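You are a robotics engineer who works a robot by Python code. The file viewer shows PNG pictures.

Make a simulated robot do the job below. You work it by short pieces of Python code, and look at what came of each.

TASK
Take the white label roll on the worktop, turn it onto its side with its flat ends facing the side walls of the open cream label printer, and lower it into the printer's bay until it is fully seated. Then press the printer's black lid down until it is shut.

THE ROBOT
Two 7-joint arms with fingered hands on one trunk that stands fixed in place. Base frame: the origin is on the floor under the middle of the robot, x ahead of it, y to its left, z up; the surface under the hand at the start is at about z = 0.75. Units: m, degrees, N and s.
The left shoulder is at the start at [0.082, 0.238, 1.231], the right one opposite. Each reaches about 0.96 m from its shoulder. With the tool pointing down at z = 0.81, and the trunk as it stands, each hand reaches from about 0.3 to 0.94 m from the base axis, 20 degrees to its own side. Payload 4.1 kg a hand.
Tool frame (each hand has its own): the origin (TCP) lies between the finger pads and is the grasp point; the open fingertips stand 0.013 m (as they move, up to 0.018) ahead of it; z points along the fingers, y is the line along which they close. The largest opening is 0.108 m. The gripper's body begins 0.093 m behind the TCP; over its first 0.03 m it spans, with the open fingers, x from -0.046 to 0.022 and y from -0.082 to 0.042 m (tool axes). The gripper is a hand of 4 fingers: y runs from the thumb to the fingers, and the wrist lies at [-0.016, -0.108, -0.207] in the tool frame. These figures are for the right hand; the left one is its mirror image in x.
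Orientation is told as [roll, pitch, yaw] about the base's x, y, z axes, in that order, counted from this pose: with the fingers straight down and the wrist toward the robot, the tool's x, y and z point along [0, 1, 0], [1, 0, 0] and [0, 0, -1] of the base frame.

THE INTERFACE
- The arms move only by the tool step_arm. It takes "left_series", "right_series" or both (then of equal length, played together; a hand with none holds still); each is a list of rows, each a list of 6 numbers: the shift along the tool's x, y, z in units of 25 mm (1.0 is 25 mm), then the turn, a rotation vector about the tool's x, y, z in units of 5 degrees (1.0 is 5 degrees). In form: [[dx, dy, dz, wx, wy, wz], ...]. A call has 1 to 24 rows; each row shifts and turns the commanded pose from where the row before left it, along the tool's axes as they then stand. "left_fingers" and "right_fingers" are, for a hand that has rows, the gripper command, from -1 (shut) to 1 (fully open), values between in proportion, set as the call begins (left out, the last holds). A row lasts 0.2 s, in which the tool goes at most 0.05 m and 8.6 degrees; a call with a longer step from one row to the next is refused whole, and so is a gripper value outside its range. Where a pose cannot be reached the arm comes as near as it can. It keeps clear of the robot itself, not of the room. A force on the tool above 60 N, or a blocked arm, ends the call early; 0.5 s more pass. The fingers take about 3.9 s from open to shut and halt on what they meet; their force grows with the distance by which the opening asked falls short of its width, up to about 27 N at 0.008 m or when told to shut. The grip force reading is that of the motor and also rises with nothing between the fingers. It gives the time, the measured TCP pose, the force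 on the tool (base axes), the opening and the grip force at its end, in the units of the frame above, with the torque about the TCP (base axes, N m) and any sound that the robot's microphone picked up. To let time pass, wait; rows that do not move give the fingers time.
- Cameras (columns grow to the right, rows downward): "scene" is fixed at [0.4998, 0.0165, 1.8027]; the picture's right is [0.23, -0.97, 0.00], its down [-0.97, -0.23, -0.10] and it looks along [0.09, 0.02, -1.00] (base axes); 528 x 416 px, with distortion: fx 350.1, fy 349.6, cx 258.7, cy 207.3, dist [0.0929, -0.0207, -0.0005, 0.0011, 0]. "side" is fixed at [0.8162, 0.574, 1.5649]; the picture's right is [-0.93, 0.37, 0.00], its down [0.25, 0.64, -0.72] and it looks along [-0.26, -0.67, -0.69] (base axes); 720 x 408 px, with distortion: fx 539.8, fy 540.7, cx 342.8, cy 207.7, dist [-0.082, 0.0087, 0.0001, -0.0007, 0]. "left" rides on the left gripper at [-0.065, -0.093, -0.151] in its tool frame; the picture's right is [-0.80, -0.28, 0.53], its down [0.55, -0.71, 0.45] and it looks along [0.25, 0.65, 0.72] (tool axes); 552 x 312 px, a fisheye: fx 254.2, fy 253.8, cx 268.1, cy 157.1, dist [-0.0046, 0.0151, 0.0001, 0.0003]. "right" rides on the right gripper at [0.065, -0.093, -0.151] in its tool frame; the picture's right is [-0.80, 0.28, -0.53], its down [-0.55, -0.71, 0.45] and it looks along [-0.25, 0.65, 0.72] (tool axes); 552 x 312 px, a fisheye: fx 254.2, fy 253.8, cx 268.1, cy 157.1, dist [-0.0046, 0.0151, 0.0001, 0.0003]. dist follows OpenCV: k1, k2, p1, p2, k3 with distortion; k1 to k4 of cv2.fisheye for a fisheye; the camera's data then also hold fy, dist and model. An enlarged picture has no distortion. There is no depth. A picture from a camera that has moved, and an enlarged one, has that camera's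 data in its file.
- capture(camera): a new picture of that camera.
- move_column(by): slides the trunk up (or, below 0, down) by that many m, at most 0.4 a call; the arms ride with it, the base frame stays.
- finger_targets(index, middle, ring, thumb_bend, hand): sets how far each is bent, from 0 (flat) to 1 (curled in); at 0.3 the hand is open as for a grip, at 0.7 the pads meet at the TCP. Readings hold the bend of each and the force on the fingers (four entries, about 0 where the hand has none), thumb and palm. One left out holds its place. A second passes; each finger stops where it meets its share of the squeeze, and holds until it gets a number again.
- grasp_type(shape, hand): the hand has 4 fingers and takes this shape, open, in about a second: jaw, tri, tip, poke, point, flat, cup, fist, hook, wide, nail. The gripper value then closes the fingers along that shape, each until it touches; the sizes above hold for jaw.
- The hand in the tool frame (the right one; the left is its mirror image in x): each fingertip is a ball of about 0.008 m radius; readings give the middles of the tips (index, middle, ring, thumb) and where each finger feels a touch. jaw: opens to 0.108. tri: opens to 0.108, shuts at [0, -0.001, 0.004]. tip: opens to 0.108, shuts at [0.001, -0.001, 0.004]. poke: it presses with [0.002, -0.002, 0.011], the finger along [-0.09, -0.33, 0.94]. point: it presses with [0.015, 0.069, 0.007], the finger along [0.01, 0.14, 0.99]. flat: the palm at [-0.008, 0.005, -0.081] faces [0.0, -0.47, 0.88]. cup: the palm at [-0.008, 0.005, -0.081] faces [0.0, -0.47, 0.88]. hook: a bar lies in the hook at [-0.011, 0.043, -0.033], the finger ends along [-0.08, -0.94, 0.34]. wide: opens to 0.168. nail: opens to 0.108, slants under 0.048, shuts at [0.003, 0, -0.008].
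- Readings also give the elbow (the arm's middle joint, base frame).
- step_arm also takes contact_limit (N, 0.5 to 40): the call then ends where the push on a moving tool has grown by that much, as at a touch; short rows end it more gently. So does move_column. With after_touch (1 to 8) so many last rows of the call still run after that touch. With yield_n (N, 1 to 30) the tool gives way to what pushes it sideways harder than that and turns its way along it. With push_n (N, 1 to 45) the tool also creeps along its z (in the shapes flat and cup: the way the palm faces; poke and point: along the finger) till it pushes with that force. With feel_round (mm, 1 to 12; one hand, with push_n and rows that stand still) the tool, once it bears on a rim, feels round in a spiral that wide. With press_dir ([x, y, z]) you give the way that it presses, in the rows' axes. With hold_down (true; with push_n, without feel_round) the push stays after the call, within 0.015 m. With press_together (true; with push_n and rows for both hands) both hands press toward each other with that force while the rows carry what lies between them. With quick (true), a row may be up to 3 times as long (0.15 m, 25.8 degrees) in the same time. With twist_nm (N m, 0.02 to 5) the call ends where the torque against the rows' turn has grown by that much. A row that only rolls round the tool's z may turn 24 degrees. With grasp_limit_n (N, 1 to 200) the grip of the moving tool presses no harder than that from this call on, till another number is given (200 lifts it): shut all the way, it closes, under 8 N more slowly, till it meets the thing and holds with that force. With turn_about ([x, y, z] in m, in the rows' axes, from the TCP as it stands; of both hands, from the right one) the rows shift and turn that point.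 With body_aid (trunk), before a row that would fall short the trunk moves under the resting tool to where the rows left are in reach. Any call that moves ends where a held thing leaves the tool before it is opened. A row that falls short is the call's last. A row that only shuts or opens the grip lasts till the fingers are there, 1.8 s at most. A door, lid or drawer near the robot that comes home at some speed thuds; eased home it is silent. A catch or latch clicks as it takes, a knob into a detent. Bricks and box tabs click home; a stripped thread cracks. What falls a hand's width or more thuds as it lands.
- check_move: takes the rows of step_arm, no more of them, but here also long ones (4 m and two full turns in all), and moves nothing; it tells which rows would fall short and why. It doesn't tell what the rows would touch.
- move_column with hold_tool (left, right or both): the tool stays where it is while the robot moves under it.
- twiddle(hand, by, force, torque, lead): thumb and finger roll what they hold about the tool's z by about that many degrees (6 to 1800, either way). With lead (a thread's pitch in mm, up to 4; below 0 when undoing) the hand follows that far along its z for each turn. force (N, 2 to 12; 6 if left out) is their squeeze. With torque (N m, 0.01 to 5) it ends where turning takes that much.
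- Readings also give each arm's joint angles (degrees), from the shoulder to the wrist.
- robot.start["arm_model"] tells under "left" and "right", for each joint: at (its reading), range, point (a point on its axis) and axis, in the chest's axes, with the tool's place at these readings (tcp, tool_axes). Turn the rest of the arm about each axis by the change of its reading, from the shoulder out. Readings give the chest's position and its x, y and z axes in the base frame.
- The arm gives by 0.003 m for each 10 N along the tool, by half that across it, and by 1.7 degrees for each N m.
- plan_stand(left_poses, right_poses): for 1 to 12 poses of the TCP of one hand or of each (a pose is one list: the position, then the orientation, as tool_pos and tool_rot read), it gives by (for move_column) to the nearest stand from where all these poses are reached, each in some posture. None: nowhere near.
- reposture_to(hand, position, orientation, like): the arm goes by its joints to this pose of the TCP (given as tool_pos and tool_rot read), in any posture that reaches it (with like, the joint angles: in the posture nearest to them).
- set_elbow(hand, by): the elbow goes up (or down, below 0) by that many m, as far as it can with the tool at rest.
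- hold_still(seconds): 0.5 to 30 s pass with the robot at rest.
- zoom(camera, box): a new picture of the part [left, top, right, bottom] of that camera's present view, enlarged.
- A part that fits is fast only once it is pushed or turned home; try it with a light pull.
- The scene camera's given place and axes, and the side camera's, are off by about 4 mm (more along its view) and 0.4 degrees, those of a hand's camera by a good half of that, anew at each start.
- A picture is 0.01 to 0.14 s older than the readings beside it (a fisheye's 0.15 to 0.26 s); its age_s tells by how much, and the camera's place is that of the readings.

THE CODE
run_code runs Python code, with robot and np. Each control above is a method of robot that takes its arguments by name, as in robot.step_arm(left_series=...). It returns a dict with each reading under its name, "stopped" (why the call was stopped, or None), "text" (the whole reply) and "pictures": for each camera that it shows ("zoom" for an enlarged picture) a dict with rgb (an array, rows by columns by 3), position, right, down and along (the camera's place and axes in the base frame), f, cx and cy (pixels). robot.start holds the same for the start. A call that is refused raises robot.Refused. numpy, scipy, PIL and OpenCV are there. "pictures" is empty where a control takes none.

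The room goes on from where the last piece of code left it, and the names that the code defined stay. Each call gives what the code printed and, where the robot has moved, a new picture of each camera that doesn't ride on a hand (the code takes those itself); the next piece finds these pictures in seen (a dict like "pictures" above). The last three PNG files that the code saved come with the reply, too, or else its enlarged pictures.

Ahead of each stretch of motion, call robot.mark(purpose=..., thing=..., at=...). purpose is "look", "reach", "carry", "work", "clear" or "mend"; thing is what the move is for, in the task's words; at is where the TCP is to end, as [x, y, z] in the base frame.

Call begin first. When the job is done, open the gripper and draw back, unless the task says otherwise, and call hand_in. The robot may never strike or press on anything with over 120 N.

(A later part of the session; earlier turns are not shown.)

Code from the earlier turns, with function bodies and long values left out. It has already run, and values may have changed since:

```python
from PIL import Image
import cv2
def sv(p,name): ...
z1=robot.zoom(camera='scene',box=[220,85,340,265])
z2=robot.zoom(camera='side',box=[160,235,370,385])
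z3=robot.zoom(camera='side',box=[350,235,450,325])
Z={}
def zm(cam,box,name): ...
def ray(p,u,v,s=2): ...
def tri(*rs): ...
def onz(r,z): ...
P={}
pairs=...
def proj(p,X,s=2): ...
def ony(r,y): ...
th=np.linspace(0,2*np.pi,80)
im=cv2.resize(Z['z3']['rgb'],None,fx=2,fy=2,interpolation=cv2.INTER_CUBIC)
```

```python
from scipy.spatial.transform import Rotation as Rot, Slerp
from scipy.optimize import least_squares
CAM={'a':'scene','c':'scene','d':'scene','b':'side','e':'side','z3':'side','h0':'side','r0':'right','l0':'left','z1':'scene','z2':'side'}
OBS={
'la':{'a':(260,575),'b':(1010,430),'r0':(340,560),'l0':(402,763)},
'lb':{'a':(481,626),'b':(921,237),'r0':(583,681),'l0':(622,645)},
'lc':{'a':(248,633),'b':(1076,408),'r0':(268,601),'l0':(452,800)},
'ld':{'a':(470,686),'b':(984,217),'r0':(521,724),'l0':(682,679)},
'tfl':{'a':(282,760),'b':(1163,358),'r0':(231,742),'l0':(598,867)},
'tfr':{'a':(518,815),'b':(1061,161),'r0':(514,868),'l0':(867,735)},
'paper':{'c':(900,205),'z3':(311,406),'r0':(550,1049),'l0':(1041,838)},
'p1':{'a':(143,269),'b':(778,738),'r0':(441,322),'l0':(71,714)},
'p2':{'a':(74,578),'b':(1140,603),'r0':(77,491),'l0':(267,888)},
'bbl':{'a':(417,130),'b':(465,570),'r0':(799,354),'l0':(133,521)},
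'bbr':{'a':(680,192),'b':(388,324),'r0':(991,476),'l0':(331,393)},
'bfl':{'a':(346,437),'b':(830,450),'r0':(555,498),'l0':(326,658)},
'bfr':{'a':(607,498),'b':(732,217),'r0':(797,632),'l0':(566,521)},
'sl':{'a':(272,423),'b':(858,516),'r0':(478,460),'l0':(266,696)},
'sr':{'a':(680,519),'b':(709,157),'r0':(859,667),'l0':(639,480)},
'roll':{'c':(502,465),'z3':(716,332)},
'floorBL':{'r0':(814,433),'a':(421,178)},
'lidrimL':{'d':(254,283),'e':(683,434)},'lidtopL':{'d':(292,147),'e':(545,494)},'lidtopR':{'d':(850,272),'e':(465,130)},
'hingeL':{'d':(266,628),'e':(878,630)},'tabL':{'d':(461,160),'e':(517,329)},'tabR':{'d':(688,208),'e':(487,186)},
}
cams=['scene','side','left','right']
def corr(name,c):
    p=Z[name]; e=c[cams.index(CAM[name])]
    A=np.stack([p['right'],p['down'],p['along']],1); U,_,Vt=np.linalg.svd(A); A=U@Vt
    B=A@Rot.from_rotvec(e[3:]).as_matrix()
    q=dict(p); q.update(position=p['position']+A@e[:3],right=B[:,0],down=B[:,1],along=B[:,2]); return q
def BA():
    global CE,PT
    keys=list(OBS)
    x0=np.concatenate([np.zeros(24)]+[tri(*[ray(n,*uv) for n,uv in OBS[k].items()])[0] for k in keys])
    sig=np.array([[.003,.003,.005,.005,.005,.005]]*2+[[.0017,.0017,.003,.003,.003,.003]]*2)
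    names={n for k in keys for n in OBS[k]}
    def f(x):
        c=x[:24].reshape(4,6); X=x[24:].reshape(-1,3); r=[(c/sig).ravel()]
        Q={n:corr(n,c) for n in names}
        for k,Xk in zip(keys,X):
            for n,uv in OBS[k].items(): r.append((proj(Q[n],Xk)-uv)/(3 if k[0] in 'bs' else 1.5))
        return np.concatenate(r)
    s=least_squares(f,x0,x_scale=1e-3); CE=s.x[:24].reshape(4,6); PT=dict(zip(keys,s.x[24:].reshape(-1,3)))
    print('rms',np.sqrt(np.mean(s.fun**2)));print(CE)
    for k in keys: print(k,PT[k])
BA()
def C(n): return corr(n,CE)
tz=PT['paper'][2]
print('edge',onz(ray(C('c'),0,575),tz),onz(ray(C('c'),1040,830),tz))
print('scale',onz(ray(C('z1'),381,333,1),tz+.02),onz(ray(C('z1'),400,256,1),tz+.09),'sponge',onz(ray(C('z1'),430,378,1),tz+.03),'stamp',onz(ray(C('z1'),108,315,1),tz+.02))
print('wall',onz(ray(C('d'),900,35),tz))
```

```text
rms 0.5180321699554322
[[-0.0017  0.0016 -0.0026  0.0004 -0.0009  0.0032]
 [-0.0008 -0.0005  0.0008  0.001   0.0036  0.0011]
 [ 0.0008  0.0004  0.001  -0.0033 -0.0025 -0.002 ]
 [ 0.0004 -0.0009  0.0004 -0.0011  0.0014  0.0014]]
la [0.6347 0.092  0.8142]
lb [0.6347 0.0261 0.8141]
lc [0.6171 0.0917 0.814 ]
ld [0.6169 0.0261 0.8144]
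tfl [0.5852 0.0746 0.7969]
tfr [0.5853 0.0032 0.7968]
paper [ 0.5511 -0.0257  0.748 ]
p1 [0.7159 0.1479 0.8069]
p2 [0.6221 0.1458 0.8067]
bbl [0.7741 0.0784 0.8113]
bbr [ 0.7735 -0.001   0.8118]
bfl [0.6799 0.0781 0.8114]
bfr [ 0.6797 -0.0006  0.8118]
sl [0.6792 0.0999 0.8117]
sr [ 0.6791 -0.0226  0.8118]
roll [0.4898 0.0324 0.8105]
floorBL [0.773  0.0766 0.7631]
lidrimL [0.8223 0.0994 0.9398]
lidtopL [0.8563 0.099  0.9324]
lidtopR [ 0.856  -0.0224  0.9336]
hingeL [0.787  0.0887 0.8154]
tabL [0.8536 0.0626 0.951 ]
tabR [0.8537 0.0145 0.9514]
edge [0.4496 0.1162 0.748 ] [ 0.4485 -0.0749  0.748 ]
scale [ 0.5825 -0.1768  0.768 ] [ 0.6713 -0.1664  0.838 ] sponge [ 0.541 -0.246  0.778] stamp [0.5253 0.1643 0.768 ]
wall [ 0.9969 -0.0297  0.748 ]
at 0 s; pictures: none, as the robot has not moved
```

```python
R0=np.array([[0,1,0],[1,0,0],[0,0,-1.]]).T
def RR(rpy): return Rot.from_euler('xyz',rpy,degrees=True).as_matrix()@R0
def rpy(R): return Rot.from_matrix(R@R0.T).as_euler('xyz',degrees=True)
last=robot.start
cmd=[np.array(last['right_tool_pos']),RR(last['right_tool_rot'])]
def rows_of(poses,start=None):
    p,R=start or cmd; out=[]
    for q,Q in poses:
        out.append([float(v) for v in np.r_[R.T@(q-p)/0.025,np.degrees(Rot.from_matrix(R.T@Q).as_rotvec())/5]]); p,R=q,Q
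    return out
def bez(pts,t):
    pts=[np.array(p,float) for p in pts]
    while len(pts)>1: pts=[a*(1-t)+b*t for a,b in zip(pts,pts[1:])]
    return pts[0]
ss=lambda t:(lambda u:u*u*(3-2*u))(np.clip(t,0,1))
def path(ctrl,R1,n,r0=0,r1=1,start=None):
    p,R=start or cmd
    sl=Slerp([0,1],Rot.from_matrix([R,R1]))
    return [(bez([p]+list(ctrl),ss(k/n)),sl(ss((k/n-r0)/(r1-r0))).as_matrix()) for k in range(1,n+1)]
def lim(rows):
    a=np.array(rows); return np.linalg.norm(a[:,:3],axis=1).max()*.025,np.linalg.norm(a[:,3:],axis=1).max()*5
def show(r):
    print('\n'.join(l for l in r['text'].split('\n') if not l.startswith(('left_','chest axes','trunk'))))
def go(poses,**kw):
    global last,cmd
    r=robot.step_arm(right_series=rows_of(poses),**kw); last=r
    if r['stopped']: cmd=[np.array(r['right_tool_pos']),RR(r['right_tool_rot'])]
    else: cmd=[poses[-1][0].copy(),poses[-1][1].copy()]
    print('stopped:',r['stopped']); show(r); return r
rollc=np.array([0.4898,0.0324,0.748])
for yaw in (0,-15,-25,-35):
    Rg=RR([80,0,yaw]); fw=Rot.from_euler('z',yaw,degrees=True).apply([0,1,0])
    pg=rollc+[0,0,0.045]-fw*0.022; pre=pg-fw*0.045+[0,0,0.012]
    ps=path([[0.52,-0.2,1.03],pre-fw*0.07+[0,0,0.05],pre],Rg,16,0,0.95)
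    rows=rows_of(ps+[(pg,Rg)]); print(yaw,pg,lim(rows[:-1])); print(robot.check_move(right_series=rows)['text'])
print(robot.plan_stand(right_poses=[[0.48,0.012,0.793,80,0,-20],[0.727,0.05,0.82,-10,0,0],[0.82,0.045,0.98,0,0,0],[0.62,0.045,0.86,0,0,0]])['text'])
```

```text
0 [0.4898 0.0104 0.793 ] (np.float64(0.03786870337158737), np.float64(7.882022692604851))
every row is in reach
right fingertips at the last pose, as now bent (base frame): [[0.551, 0.015, 0.802], [0.552, 0.012, 0.783], [0.552, 0.005, 0.766], [0.429, 0.01, 0.786]]
-15 [0.4841 0.0111 0.793 ] (np.float64(0.03959435580760882), np.float64(8.000497353401471))
every row is in reach
right fingertips at the last pose, as now bent (base frame): [[0.544, 0.0, 0.802], [0.544, -0.004, 0.783], [0.543, -0.011, 0.766], [0.425, 0.027, 0.786]]
-25 [0.4805 0.0125 0.793 ] (np.float64(0.04118397460911941), np.float64(8.202390686756601))
every row is in reach
right fingertips at the last pose, as now bent (base frame): [[0.538, -0.009, 0.802], [0.538, -0.013, 0.783], [0.535, -0.019, 0.766], [0.426, 0.038, 0.786]]
-35 [0.4772 0.0144 0.793 ] (np.float64(0.04297985012682049), np.float64(8.49470703445893))
right hand would fall short: row 14, 15, 17 (row 14: the arm would meet the robot's body; short by 0.006 m and 2.0 degrees; the last pose is in reach with the trunk moved by -0.05 m; with body_aid the robot looks for a place from which the rows are in reach)
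right fingertips at the last pose, as now bent (base frame): [[0.53, -0.017, 0.802], [0.529, -0.02, 0.783], [0.525, -0.026, 0.766], [0.428, 0.049, 0.786]]
by: -0.1
at 0 s; pictures: scene, side
```

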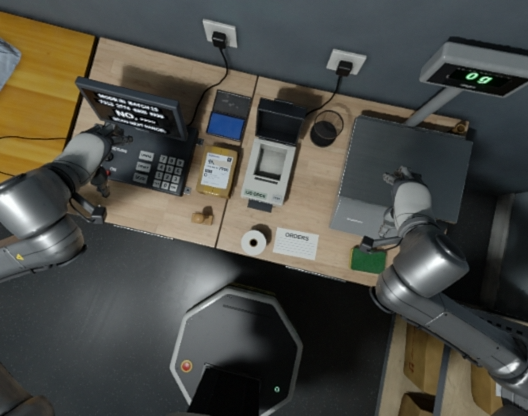

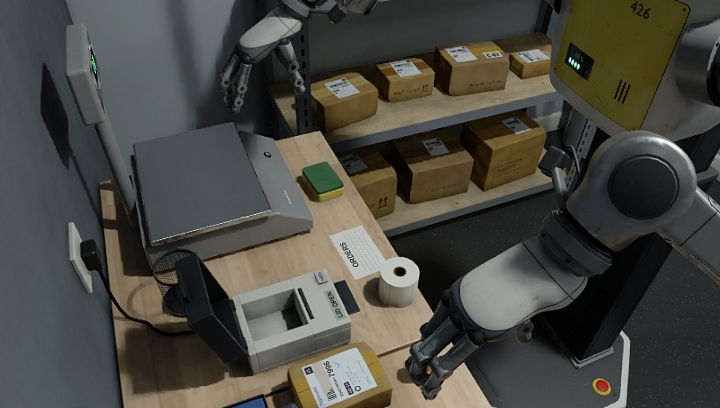

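```python
for yaw in (-10,):
    Rg=RR([80,0,yaw]); fw=Rot.from_euler('z',yaw,degrees=True).apply([0,1,0])
    pg=rollc+[0,0,0.045]-fw*0.022; pre=pg-fw*0.045+[0,0,0.012]
    ps=path([[0.52,-0.2,1.03],pre-fw*0.07+[0,0,0.05],pre],Rg,16,0,0.95)
    A=np.array
    seq=ps[3::4]+[(pg,Rg),(pg+[0,0,0.08],Rg),(A([0.6,0.04,0.93]),RR([35,0,-5])),(A([0.727,0.045,0.90]),RR([-10,0,0])),(A([0.727,0.045,0.82]),RR([-10,0,0])),(A([0.727,0.045,0.97]),RR([0,0,0])),(A([0.82,0.045,0.98]),RR([0,0,0])),(A([0.82,0.045,0.92]),RR([0,0,0])),(A([0.7,0.045,0.93]),RR([0,0,0])),(A([0.62,0.045,0.86]),RR([0,0,0]))]
    print(robot.check_move(right_series=rows_of(seq))['text'])
for q in [[0.486,0.012,0.793,80,0,-10],[0.727,0.05,0.82,-10,0,0],[0.82,0.045,0.98,0,0,0],[0.62,0.045,0.86,0,0,0]]:
    print(q,robot.plan_stand(right_poses=[q])['text'])
```

```text
every row is in reach
right fingertips at the last pose, as now bent (base frame): [[0.681, 0.053, 0.857], [0.682, 0.034, 0.857], [0.682, 0.016, 0.861], [0.559, 0.037, 0.859]]
[0.486, 0.012, 0.793, 80, 0, -10] by: 0.0
[0.727, 0.05, 0.82, -10, 0, 0] by: -0.2
[0.82, 0.045, 0.98, 0, 0, 0] by: 0.0
[0.62, 0.045, 0.86, 0, 0, 0] by: 0.0
at 0 s; pictures: scene, side
```

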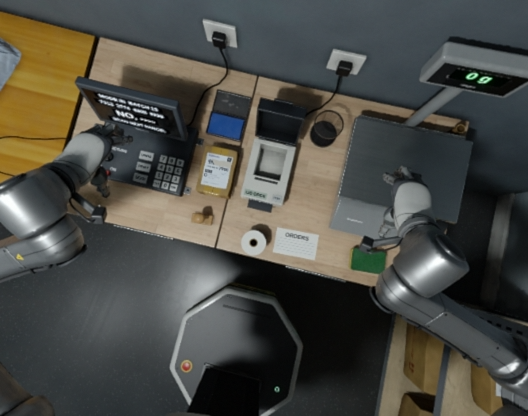

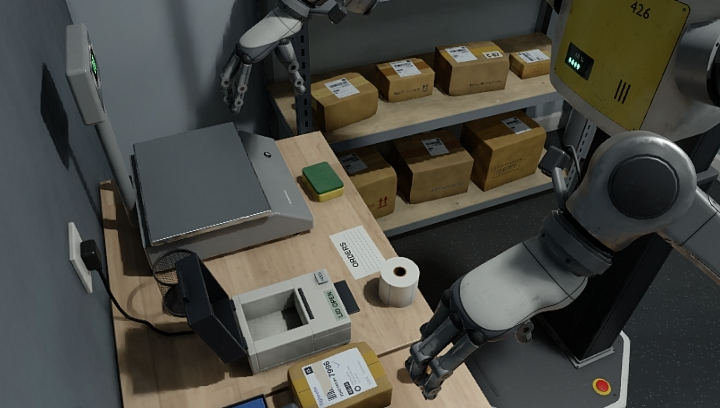

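```python
M=robot.start['arm_model']['right']; cp=A(robot.start['chest position']); ca=A(robot.start['chest axes']).T
def fk(q):
    pts=A(M['point']); ax=A(M['axis']); t=A(M['tcp']); T=A(M['tool_axes']).T
    for i in range(7):
        R=Rot.from_rotvec(ax[i]/np.linalg.norm(ax[i])*np.radians(q[i]-M['at'][i])).as_matrix(); o=pts[i].copy()
        pts[i+1:]=(pts[i+1:]-o)@R.T+o; ax[i+1:]=ax[i+1:]@R.T; t=R@(t-o)+o; T=R@T
    return cp+ca@t,ca@T,pts@ca.T+cp
def ik(p,R,q0):
    def f(q):
        t,T,_=fk(q); return np.r_[(t-p)*1000,Rot.from_matrix(T@R.T).as_rotvec()*300,(q-q0)*0.02]
    rg=A(M['range']); return least_squares(f,q0,bounds=(rg[:,0],rg[:,1])).x
q=A(M['at'])
for p,R in ps[1::2]+seq[4:]:
    q=ik(p,R,q); t,T,pts=fk(q); print(p.round(3),q.round(0),'elbow',pts[3].round(2),'wrist',pts[5].round(3),'knuckle',(p+R@[-0.05,0.06,-0.09]).round(3))
```

```text
[ 0.621 -0.221  1.053] [ 52.  61. -44. 127.  50. -87.  70.] elbow [ 0.33 -0.52  1.15] wrist [ 0.512 -0.25   1.258] knuckle [ 0.681 -0.277  1.14 ]
[ 0.586 -0.208  1.035] [ 42.  63. -39. 134.  47. -80.  77.] elbow [ 0.29 -0.54  1.13] wrist [ 0.473 -0.27   1.23 ] knuckle [ 0.643 -0.279  1.111]
[ 0.545 -0.182  0.996] [ 27.  60. -35. 139.  38. -70.  83.] elbow [ 0.23 -0.55  1.07] wrist [ 0.426 -0.286  1.169] knuckle [ 0.598 -0.272  1.054]
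[ 0.509 -0.146  0.94 ] [  9.  50. -33. 138.  25. -55.  84.] elbow [ 0.15 -0.52  0.98] wrist [ 0.383 -0.288  1.076] knuckle [ 0.559 -0.249  0.973]
[ 0.486 -0.104  0.881] [ -3.  38. -34. 131.  18. -37.  81.] elbow [ 0.08 -0.46  0.92] wrist [ 0.353 -0.273  0.974] knuckle [ 0.532 -0.214  0.888]
[ 0.477 -0.068  0.837] [ -8.  30. -36. 121.  20. -20.  77.] elbow [ 0.04 -0.42  0.89] wrist [ 0.338 -0.249  0.888] knuckle [ 0.521 -0.177  0.82 ]
[ 0.477 -0.043  0.812] [ -8.  26. -39. 113.  23.  -9.  76.] elbow [ 0.04 -0.39  0.88] wrist [ 0.335 -0.227  0.837] knuckle [ 0.519 -0.15   0.781]
[ 0.478 -0.034  0.805] [ -7.  25. -40. 111.  23.  -7.  75.] elbow [ 0.04 -0.38  0.87] wrist [ 0.336 -0.218  0.825] knuckle [ 0.52  -0.14   0.771]
[0.486 0.011 0.793] [ -6.  18. -41. 107.  21.  -8.  73.] elbow [ 0.05 -0.34  0.86] wrist [ 0.343 -0.174  0.813] knuckle [ 0.528 -0.096  0.759]
[0.486 0.011 0.873] [ -7.  17. -38. 119.  17. -21.  77.] elbow [ 0.05 -0.33  0.86] wrist [ 0.343 -0.174  0.893] knuckle [ 0.528 -0.096  0.839]
[0.6  0.04 0.93] [ 30.  16. -42. 116.  13. -78.  78.] elbow [ 0.29 -0.31  0.92] wrist [ 0.481 -0.082  1.09 ] knuckle [ 0.652 -0.057  0.975]
[0.727 0.045 0.9  ] [ 59.   8. -56.  74.  16. -89.  61.] elbow [ 0.42 -0.2   1.04] wrist [0.619 0.065 1.107] knuckle [0.787 0.011 0.997]
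[0.727 0.045 0.82 ] [ 55.   6. -60.  66.  13. -80.  63.] elbow [ 0.4  -0.19  1.02] wrist [0.619 0.065 1.027] knuckle [0.787 0.011 0.917]
[0.727 0.045 0.97 ] [ 60.  11. -48.  83.  21. -92.  61.] elbow [ 0.43 -0.22  1.06] wrist [0.619 0.029 1.177] knuckle [ 0.787 -0.005  1.06 ]
[0.82  0.045 0.98 ] [ 71.   7. -48.  56.  28. -77.  54.] elbow [ 0.45 -0.18  1.12] wrist [0.712 0.029 1.187] knuckle [ 0.88  -0.005  1.07 ]
[0.82  0.045 0.92 ] [ 68.   5. -50.  52.  25. -71.  55.] elbow [ 0.44 -0.17  1.09] wrist [0.712 0.029 1.127] knuckle [ 0.88  -0.005  1.01 ]
[0.7   0.045 0.93 ] [ 55.  11. -50.  88.  17. -92.  64.] elbow [ 0.41 -0.23  1.02] wrist [0.592 0.029 1.137] knuckle [ 0.76  -0.005  1.02 ]
[0.62  0.045 0.86 ] [ 44.  12. -57.  98.   9. -94.  69.] elbow [ 0.36 -0.26  0.96] wrist [0.512 0.029 1.067] knuckle [ 0.68  -0.005  0.95 ]
at 0 s; pictures: none, as the robot has not moved
```

```python
robot.mark(purpose='reach',thing='white label roll',at=[float(v) for v in pg])
pre=pg-fw*0.035+[0,0,0.010]
ps=path([[0.52,-0.19,1.03],pre-fw*0.06+[0,0,0.06],pre],Rg,16,0,0.95)
print(lim(rows_of(ps)))
r=go(ps,right_fingers=0.72)
p=robot.capture(camera='right')['pictures']['right']; Image.fromarray(p['rgb']).resize((1104,624)).save('right.png')
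zm('side',[330,195,470,320],'s1');CAM['s1']='side'
zm('scene',[228,205,318,285],'t1');CAM['t1']='scene'
def tips(r=None):
    r=r or last; return A(r['right_tool_pos'])+A(r['right_fingertips'])@RR(r['right_tool_rot']).T
def overlay(n,extra=None):
    q=C(n); im=A(Image.open(n+'.png')).copy()
    for X in tips():
        u,v=proj(q,X); rad=2*q['f']*0.008/((X-q['position'])@q['along']); cv2.circle(im,(int(u),int(v)),int(rad),(255,0,0),1)
    if extra is not None:
        for u,v in proj(q,extra): cv2.circle(im,(int(u),int(v)),1,(0,255,0),-1)
    Image.fromarray(im).save(n+'.png')
overlay('s1');overlay('t1');print(tips())
```

```text
(np.float64(0.03918557306891696), np.float64(7.935810970874748))
stopped: None
time: 4.5
right_tool_pos: [0.4789, -0.0254, 0.8022]
right_tool_rot: [79.9, -0.4, -10.1]
right_ft_force: [-0.4, 0.7, 0.7]
right_torque: [-0.01, -0.01, 0.02]
right_width: 0.0913
right_gripper_force: 0.0
right_shape: jaw
right_bend: [0.36, 0.36, 0.35, 0.37]
right_finger forces: [0.0, 0.0, 0.1, 0.0, 0.0, 0.0]
right_fingertips: [[0.0092, 0.0536, 0.0046], [-0.0101, 0.0535, 0.004], [-0.0278, 0.0542, 0.0005], [-0.0063, -0.0544, 0.0021]]
right_joint angles: [-7.3, 24.0, -40.9, 109.2, 15.9, -5.4, 80.8]
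right_elbow: [0.0424, -0.3757, 0.8696]
right joints allow a turn about the tool's z of: [140.0, -360.0]
chest position: [0.0026, 0.0008, 1.2274]
s1 {'f': 1765.4, 'cx': 171.1, 'cy': 41.6, 'rgb': (411, 720, 3)}
t1 {'f': 1837.6, 'cx': 189.2, 'cy': 11.9, 'rgb': (419, 528, 3)}
[[ 0.5327 -0.0287  0.8108]
 [ 0.532  -0.0327  0.7919]
 [ 0.5317 -0.0393  0.7751]
 [ 0.4256 -0.0149  0.7952]]
at 4 s; pictures: scene, side, right.png, s1.png, t1.png
```

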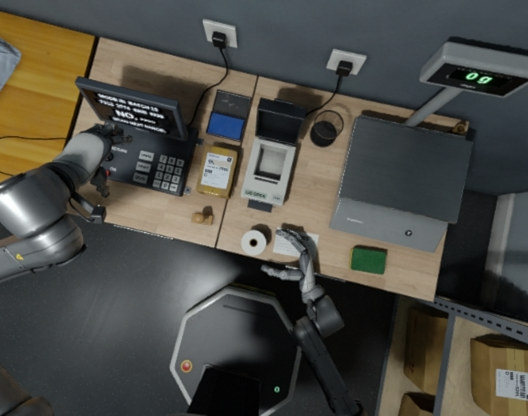

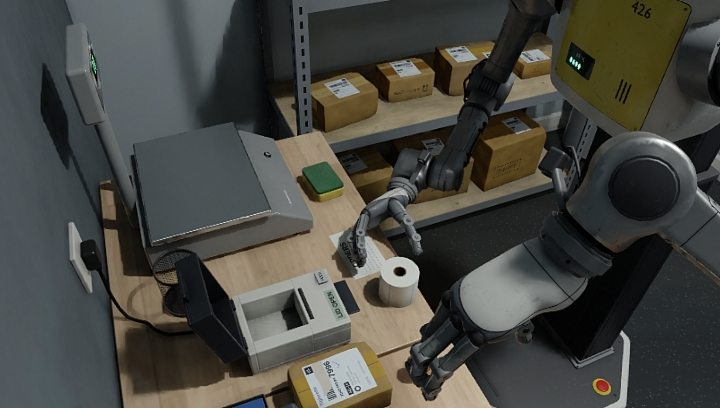

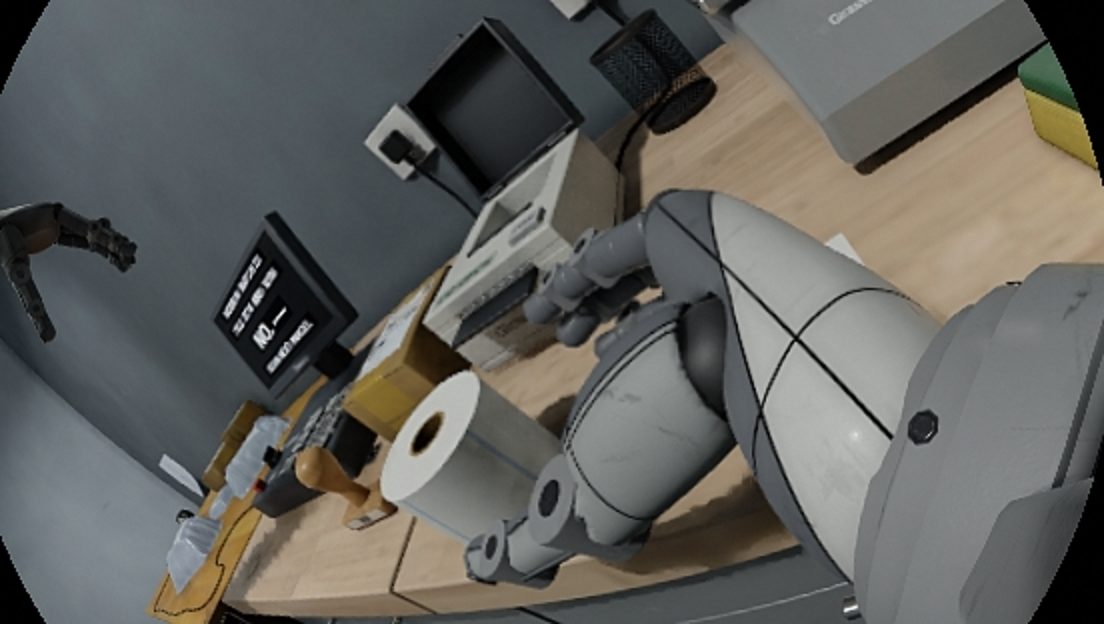

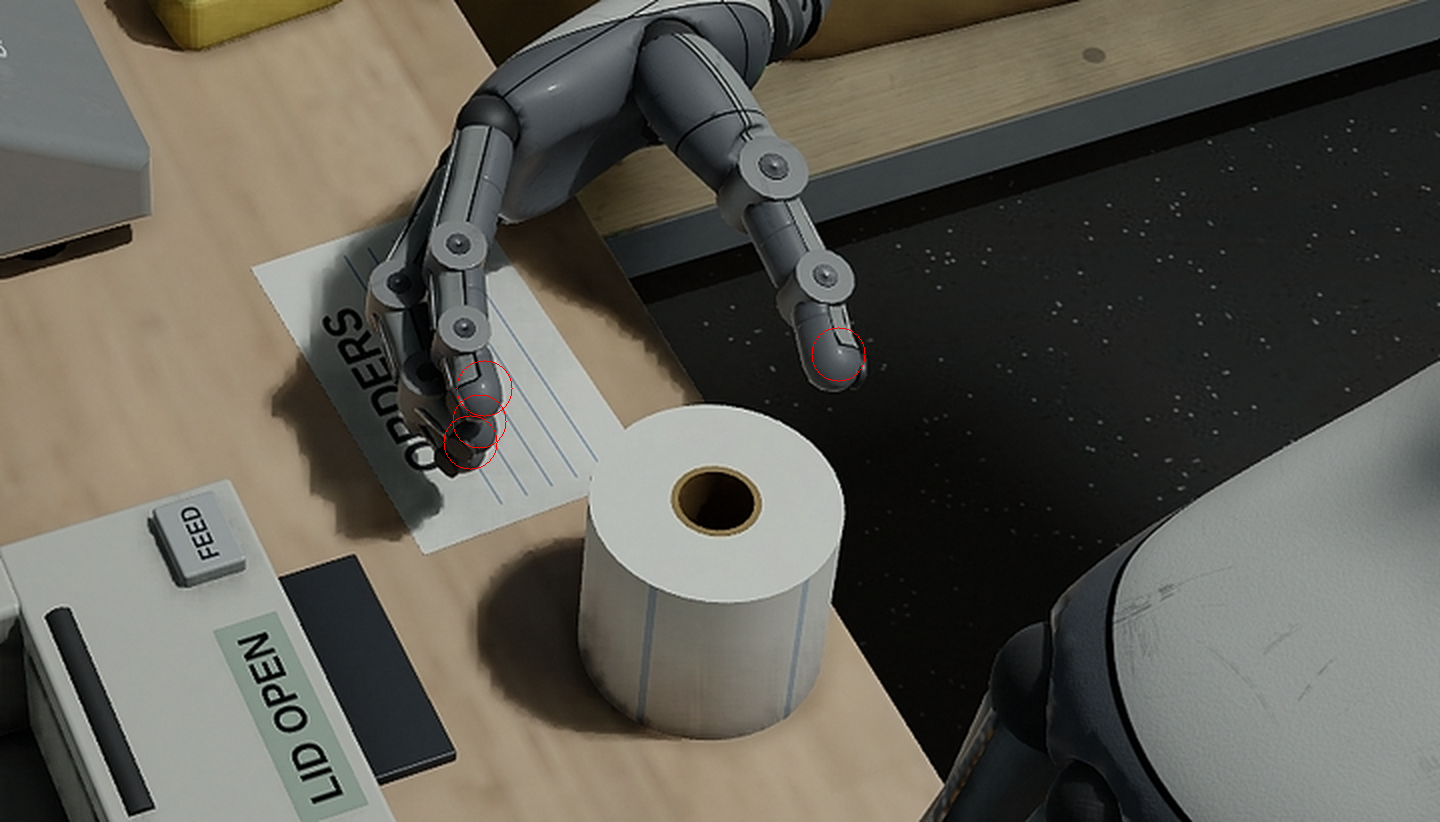

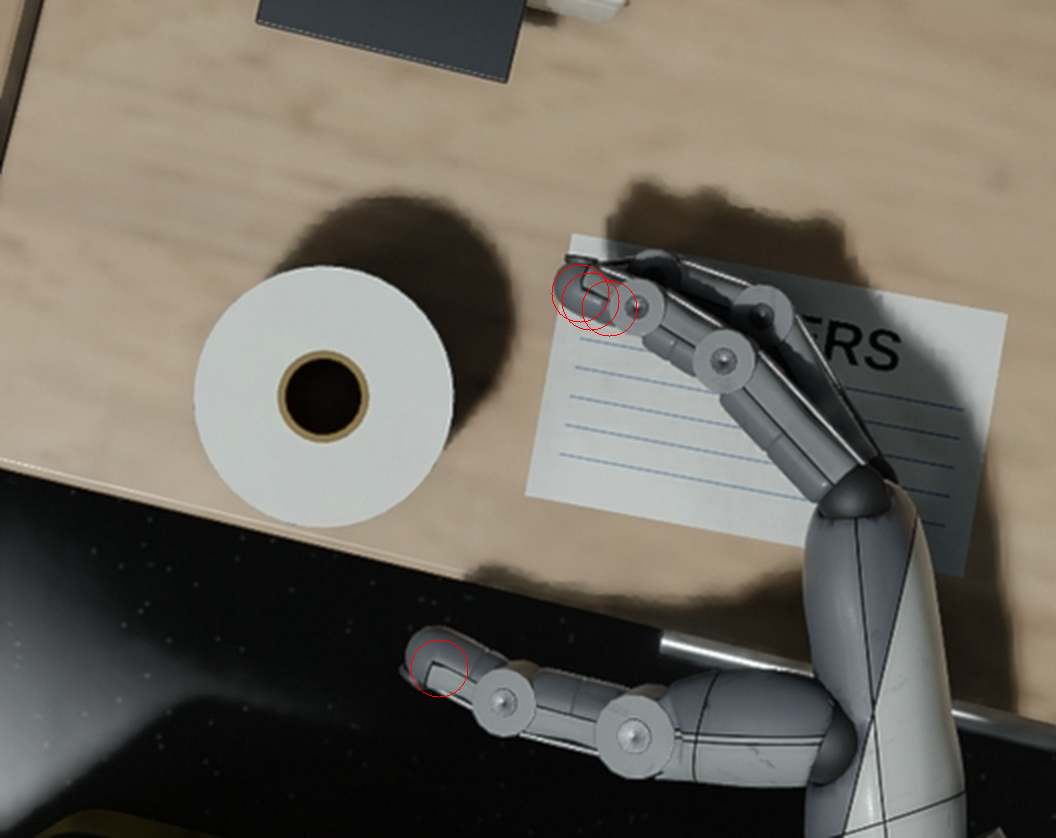

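```python
def sync():
    global cmd
    cmd=[A(last['right_tool_pos']),RR(last['right_tool_rot'])]
sync()
rollc=A([0.4888,0.0324,0.748])
pg=rollc+[0,0,0.0445]-fw*0.016
robot.mark(purpose='reach',thing='white label roll',at=[float(v) for v in pg])
r=go(path([pg-fw*0.012,pg],Rg,5))
if not r['stopped'] and np.linalg.norm(r['right_ft_force'])<4:
    r=go([tuple(cmd)]*2,right_fingers=-1,grasp_limit_n=12)
zm('side',[330,195,470,320],'s2');CAM['s2']='side'
zm('scene',[228,205,318,285],'t2');CAM['t2']='scene'
overlay('s2');overlay('t2');print(tips())
```

```text
stopped: None
time: 5.8
right_tool_pos: [0.4875, 0.0184, 0.794]
right_tool_rot: [80.1, 0.4, -10.1]
right_ft_force: [-1.3, 0.3, 0.6]
right_torque: [0.03, -0.01, -0.01]
right_width: 0.0913
right_gripper_force: 0.0
right_shape: jaw
right_bend: [0.36, 0.36, 0.35, 0.37]
right_finger forces: [0.1, 0.1, 0.1, 0.0, 0.0, 0.0]
right_fingertips: [[0.0092, 0.0536, 0.0046], [-0.0101, 0.0535, 0.004], [-0.0278, 0.0542, 0.0005], [-0.0063, -0.0544, 0.0021]]
right_joint angles: [-6.2, 17.8, -41.5, 105.8, 14.5, -7.4, 78.9]
right_elbow: [0.049, -0.3333, 0.858]
right joints allow a turn about the tool's z of: [140.0, -360.0]
chest position: [0.0027, 0.001, 1.2274]
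stopped: None
time: 8.1
right_tool_pos: [0.4877, 0.0182, 0.794]
right_tool_rot: [80.0, 0.2, -10.1]
right_ft_force: [1.2, 0.1, 0.1]
right_mean force: [-0.1, 0.08, -0.02]
right_torque: [-0.05, -0.02, 0.0]
right_width: 0.0595
right_gripper_force: 11.9
right_shape: jaw
right_bend: [0.48, 0.49, 0.51, 0.48]
right_finger forces: [5.7, 3.8, 2.0, 0.0, 10.7, 0.0]
right_fingertips: [[0.0091, 0.0373, 0.0038], [-0.009, 0.0364, 0.0045], [-0.026, 0.0343, 0.0], [-0.0044, -0.0399, 0.0028]]
right_touch: [[0.0087, 0.0324, 0.0055], [-0.0094, 0.0309, 0.0062], [-0.0272, 0.028, 0.0015], [-0.0041, -0.0338, 0.0058]]
right_joint angles: [-6.2, 17.8, -41.5, 105.8, 14.5, -7.4, 78.9]
right_elbow: [0.049, -0.3333, 0.858]
right joints allow a turn about the tool's z of: [140.0, -360.0]
chest position: [0.0028, 0.001, 1.2274]
s2 {'f': 1765.4, 'cx': 171.1, 'cy': 41.6, 'rgb': (411, 720, 3)}
t2 {'f': 1837.6, 'cx': 189.2, 'cy': 11.9, 'rgb': (419, 528, 3)}
[[0.5254 0.0169 0.8022]
 [0.524  0.0146 0.7842]
 [0.5206 0.0078 0.7683]
 [0.4488 0.0272 0.7893]]
at 8 s; pictures: scene, side, s2.png, t2.png
```

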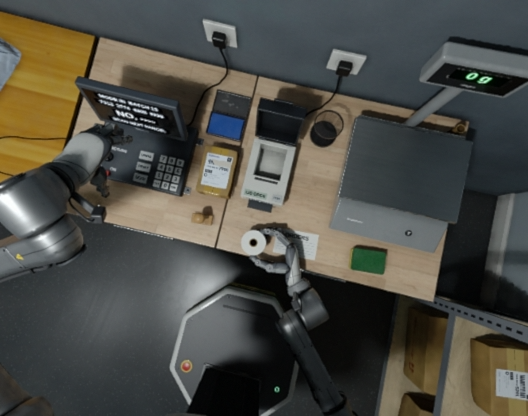

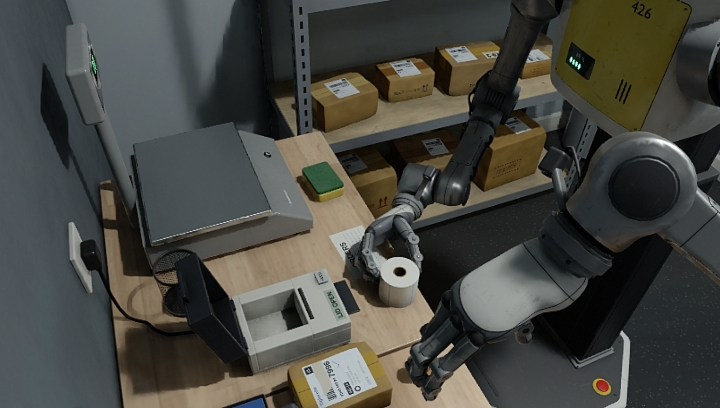

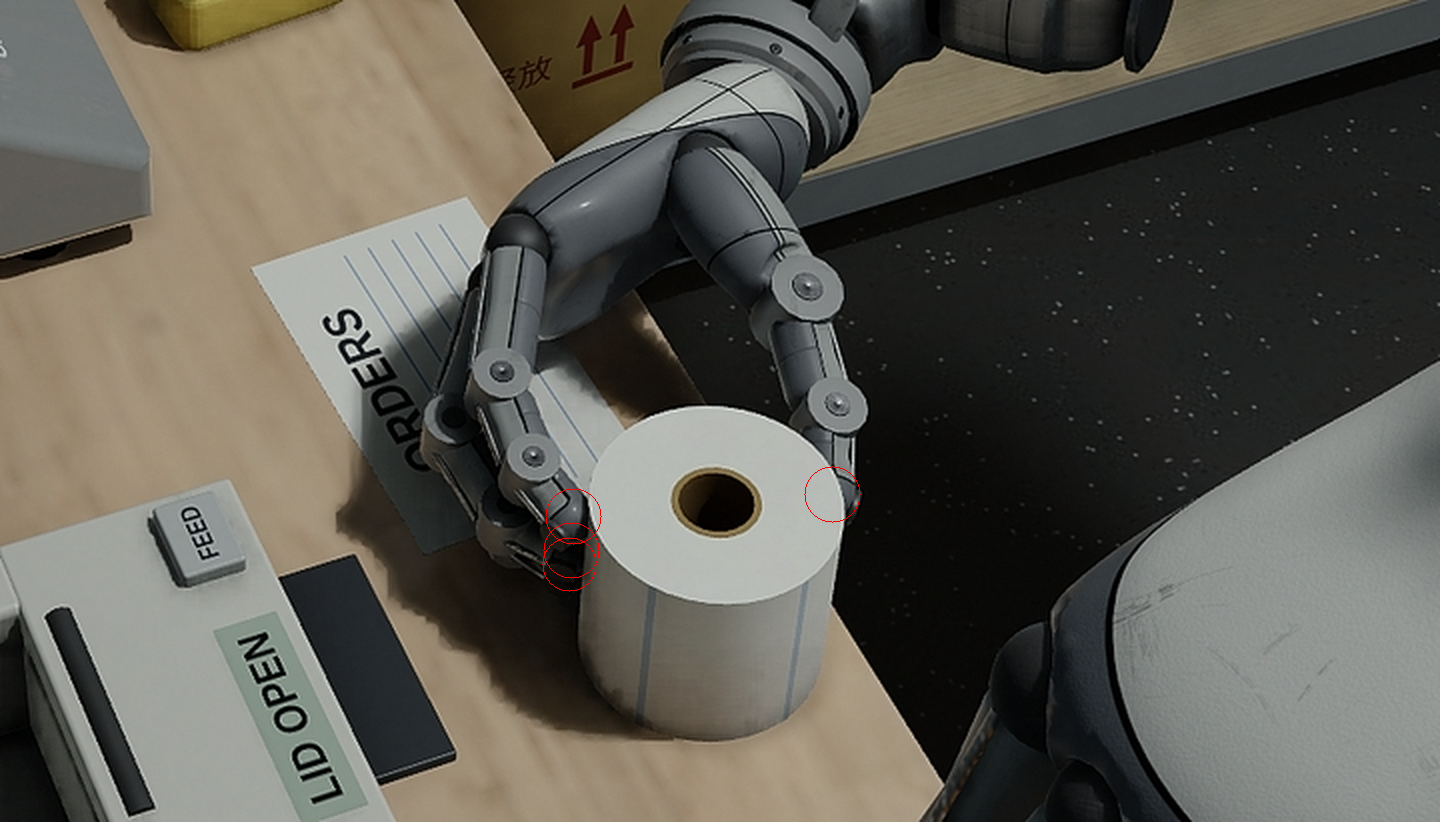

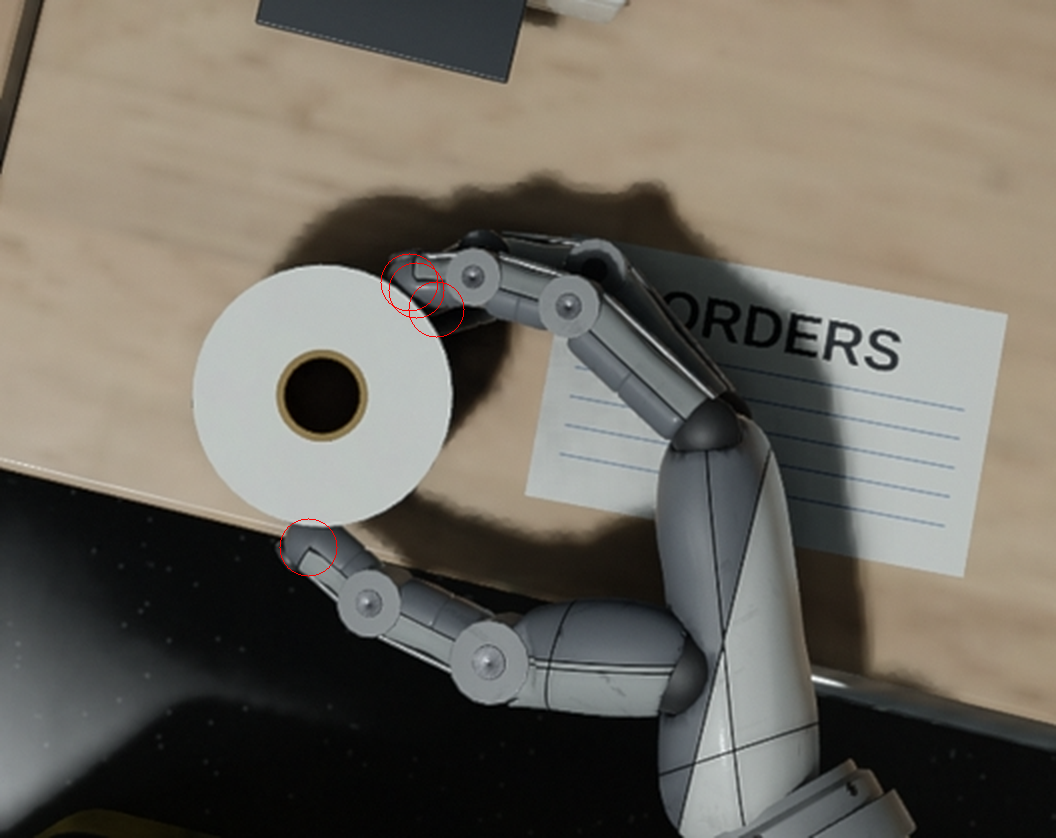

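```python
sync()
rc=A([0.489,0.0328,0.748+0.0312])
c_tool=cmd[1].T@(rc-cmd[0]); a_tool=cmd[1].T@A([0,0,1.]); print(c_tool,a_tool)
robot.mark(purpose='carry',thing='white label roll',at=[0.727,0.053,0.82])
r=go(path([cmd[0]+[0,0,0.02],cmd[0]+[0.006,0,0.035]],cmd[1],4))
zm('side',[330,180,470,305],'s3');CAM['s3']='side'
zm('scene',[228,205,318,285],'t3');CAM['t3']='scene'
def rollpts(r=None):
    r=r or last; R=RR(r['right_tool_rot']); c=A(r['right_tool_pos'])+R@c_tool; a=R@a_tool
    u=np.cross(a,R[:,1]);u/=np.linalg.norm(u);v=np.cross(a,u); print('roll',c,a)
    return np.concatenate([c+s*0.0312*a+0.035*(np.outer(np.cos(th),u)+np.outer(np.sin(th),v)) for s in(-1,1)])
overlay('s3',rollpts());overlay('t3',rollpts())
```

```text
[-0.012  -0.0012  0.017 ] [ 0.9848 -0.0035 -0.1736]
stopped: None
time: 9.4
right_tool_pos: [0.4934, 0.0173, 0.8287]
right_tool_rot: [80.0, 0.4, -10.1]
right_ft_force: [0.8, 0.5, 0.0]
right_torque: [0.01, -0.02, -0.02]
right_width: 0.0591
right_gripper_force: 11.4
right_shape: jaw
right_bend: [0.48, 0.49, 0.51, 0.48]
right_finger forces: [5.7, 3.7, 1.6, 0.1, 10.5, 0.1]
right_fingertips: [[0.0078, 0.037, 0.0045], [-0.009, 0.0364, 0.0045], [-0.0267, 0.0332, 0.0001], [-0.0044, -0.0399, 0.0028]]
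right_touch: [[0.009, 0.0323, 0.0051], [-0.0088, 0.031, 0.0071], [-0.027, 0.0283, 0.0029], [-0.0035, -0.0334, 0.0055]]
right_joint angles: [-5.9, 17.8, -40.2, 111.2, 13.7, -13.2, 80.3]
right_elbow: [0.0549, -0.3341, 0.8561]
right joints allow a turn about the tool's z of: [140.0, -360.0]
chest position: [0.0029, 0.001, 1.2274]
s3 {'f': 1766.7, 'cx': 171.1, 'cy': 91.0, 'rgb': (411, 720, 3)}
t3 {'f': 1837.6, 'cx': 189.2, 'cy': 11.9, 'rgb': (419, 528, 3)}
roll [0.4946 0.0319 0.8139] [ 0.0034 -0.0006  1.    ]
roll [0.4946 0.0319 0.8139] [ 0.0034 -0.0006  1.    ]
at 9 s; pictures: scene, side, s3.png, t3.png
```

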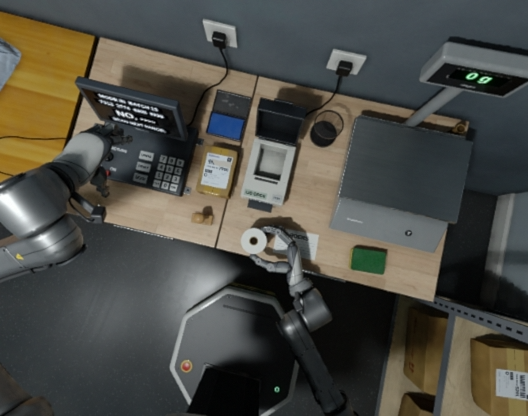

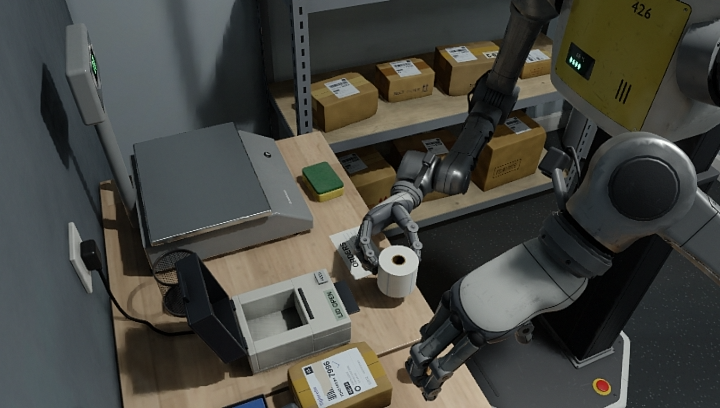

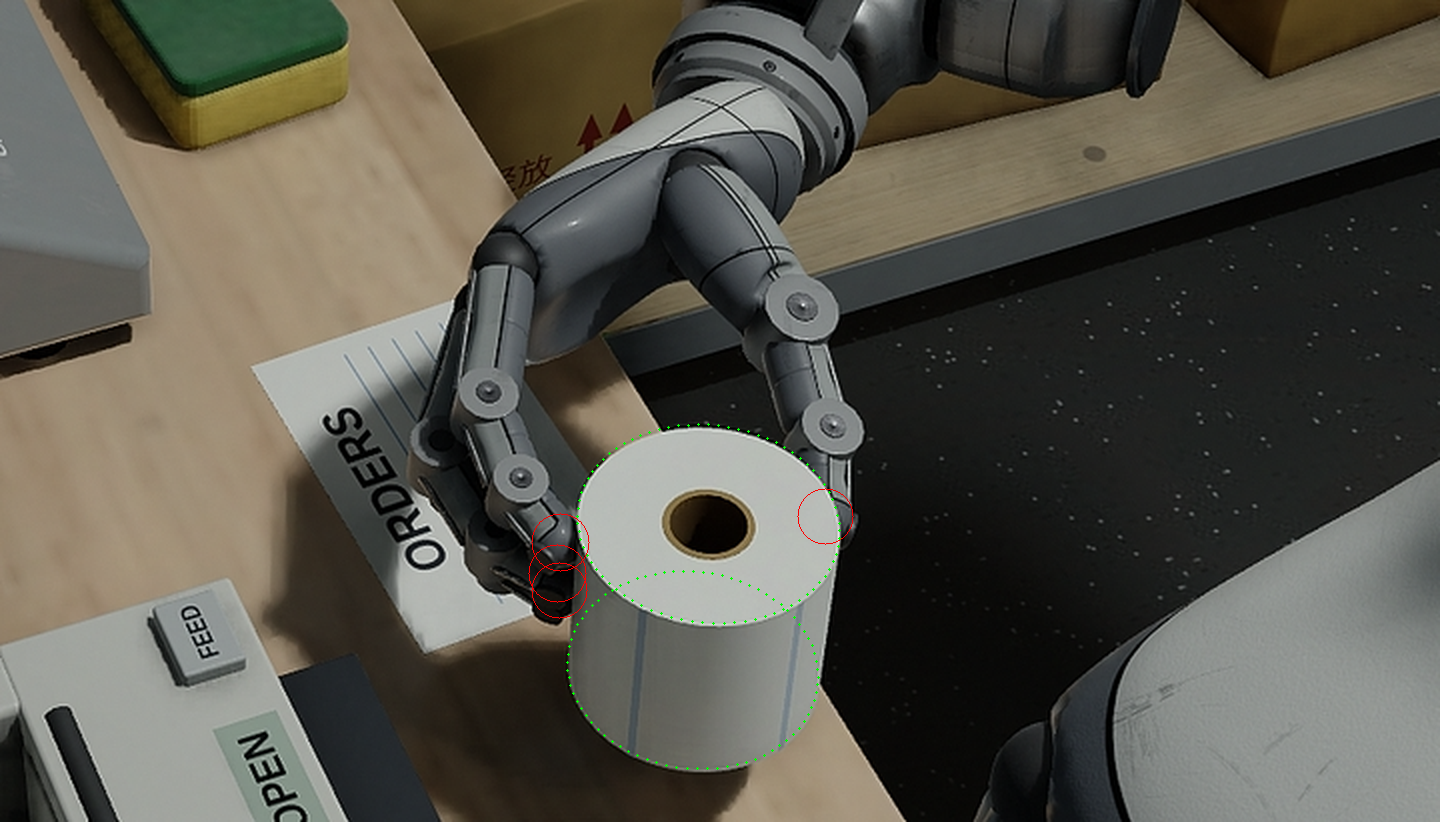

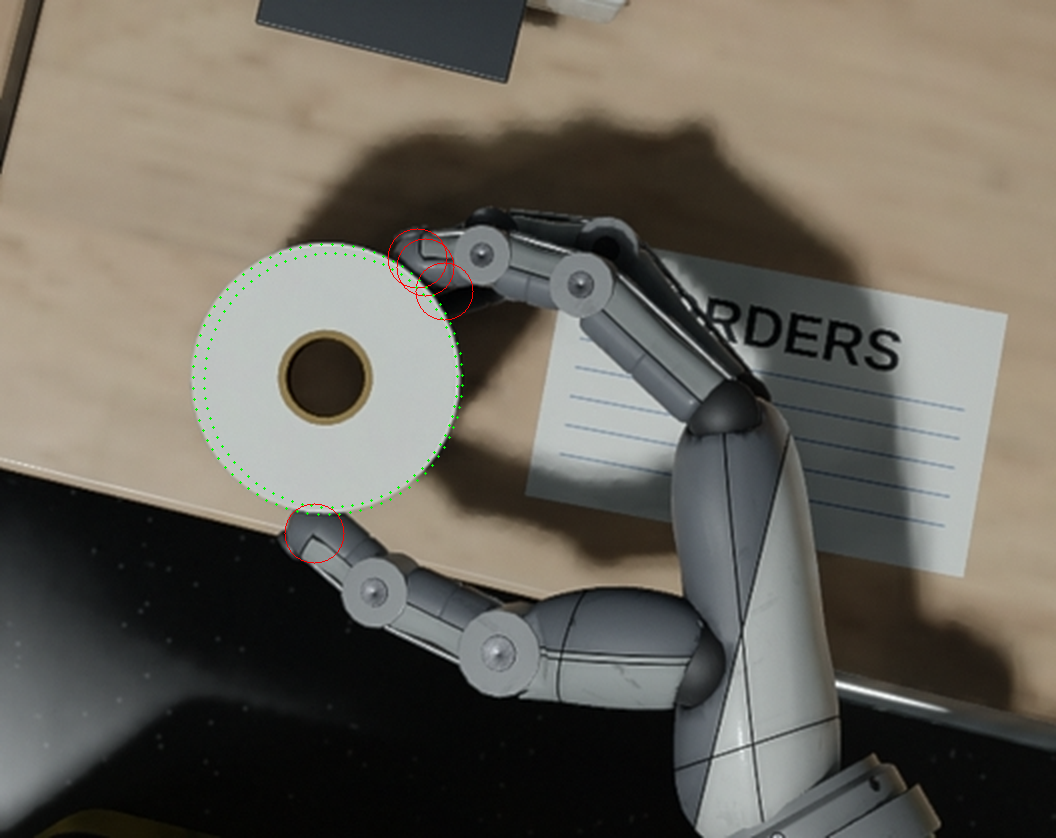

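```python
sync()
Rp=RR([-10,-3,0]); bay=A([0.7257,0.0387,0.8135])
c0=cmd[0]+cmd[1]@c_tool; c1=bay+[0,0,0.047]
cps=path([[0.505,0.032,0.93],[0.715,0.0387,0.94],c1],Rp,20,0.0,0.92,start=[c0,cmd[1]])
ps=[(c-R@c_tool,R) for c,R in cps]
print(lim(rows_of(ps)))
for c,R in cps[::2]: print(c.round(3),rpy(R).round(0))
t=robot.check_move(right_series=rows_of(ps))['text'];print(t)
if t.startswith('every'):
    r=go(ps)
    zm('side',[205,225,365,370],'s4');CAM['s4']='side'
    zm('scene',[228,115,318,205],'t4');CAM['t4']='scene'
    zm('left',[400,40,500,140],'l4');CAM['l4']='left'
    for n in('s4','t4','l4'): overlay(n,rollpts())
```

```text
(np.float64(0.025378311103097496), np.float64(7.343563592283882))
[0.495 0.032 0.816] [ 79.   0. -10.]
[0.499 0.032 0.834] [ 74.  -0. -10.]
[0.513 0.032 0.861] [64. -1. -9.]
[0.542 0.033 0.887] [51. -2. -8.]
[0.585 0.035 0.906] [37. -3. -6.]
[0.635 0.036 0.912] [22. -4. -4.]
[0.678 0.037 0.906] [ 9. -4. -2.]
[0.708 0.038 0.891] [-2. -3. -1.]
[0.722 0.039 0.874] [-9. -3. -0.]
[0.725 0.039 0.862] [-10.  -3.  -0.]
every row is in reach
right fingertips at the last pose, as now bent (base frame): [[0.763, 0.061, 0.873], [0.761, 0.044, 0.876], [0.758, 0.028, 0.883], [0.686, 0.05, 0.872]]
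stopped: None
time: 14.1
right_tool_pos: [0.7248, 0.0534, 0.8772]
right_tool_rot: [-10.1, -3.3, 0.0]
right_ft_force: [0.0, 0.2, -1.6]
right_torque: [0.03, 0.04, 0.03]
right_width: 0.0584
right_gripper_force: 12.1
right_shape: jaw
right_bend: [0.48, 0.5, 0.54, 0.48]
right_finger forces: [7.0, 2.2, 0.2, 0.0, 9.1, 0.1]
right_fingertips: [[0.0088, 0.0375, 0.0035], [-0.0094, 0.0348, 0.0045], [-0.027, 0.03, -0.0001], [-0.0039, -0.0381, 0.0031]]
right_touch: [[0.0096, 0.032, 0.0048], [-0.0084, 0.0295, 0.0059], -, [-0.0036, -0.0332, 0.0048]]
right_joint angles: [57.5, 7.8, -59.8, 74.7, 12.5, -86.8, 65.2]
right_elbow: [0.4119, -0.2086, 1.0336]
right joints allow a turn about the tool's z of: [60.0, -110.0]
chest position: [0.005, 0.0036, 1.227]
s4 {'f': 1512.7, 'cx': 523.8, 'cy': -48.4, 'rgb': (411, 720, 3)}
t4 {'f': 1636.5, 'cx': 197.4, 'cy': 429.1, 'rgb': (419, 528, 3)}
l4 {'f': 648.9, 'cx': -371.3, 'cy': 533.5, 'rgb': (552, 552, 3)}
roll [0.7244 0.0386 0.8626] [-0.0034  1.     -0.0019]
roll [0.7244 0.0386 0.8626] [-0.0034  1.     -0.0019]
roll [0.7244 0.0386 0.8626] [-0.0034  1.     -0.0019]
at 14 s; pictures: scene, side, s4.png, t4.png, l4.png
```

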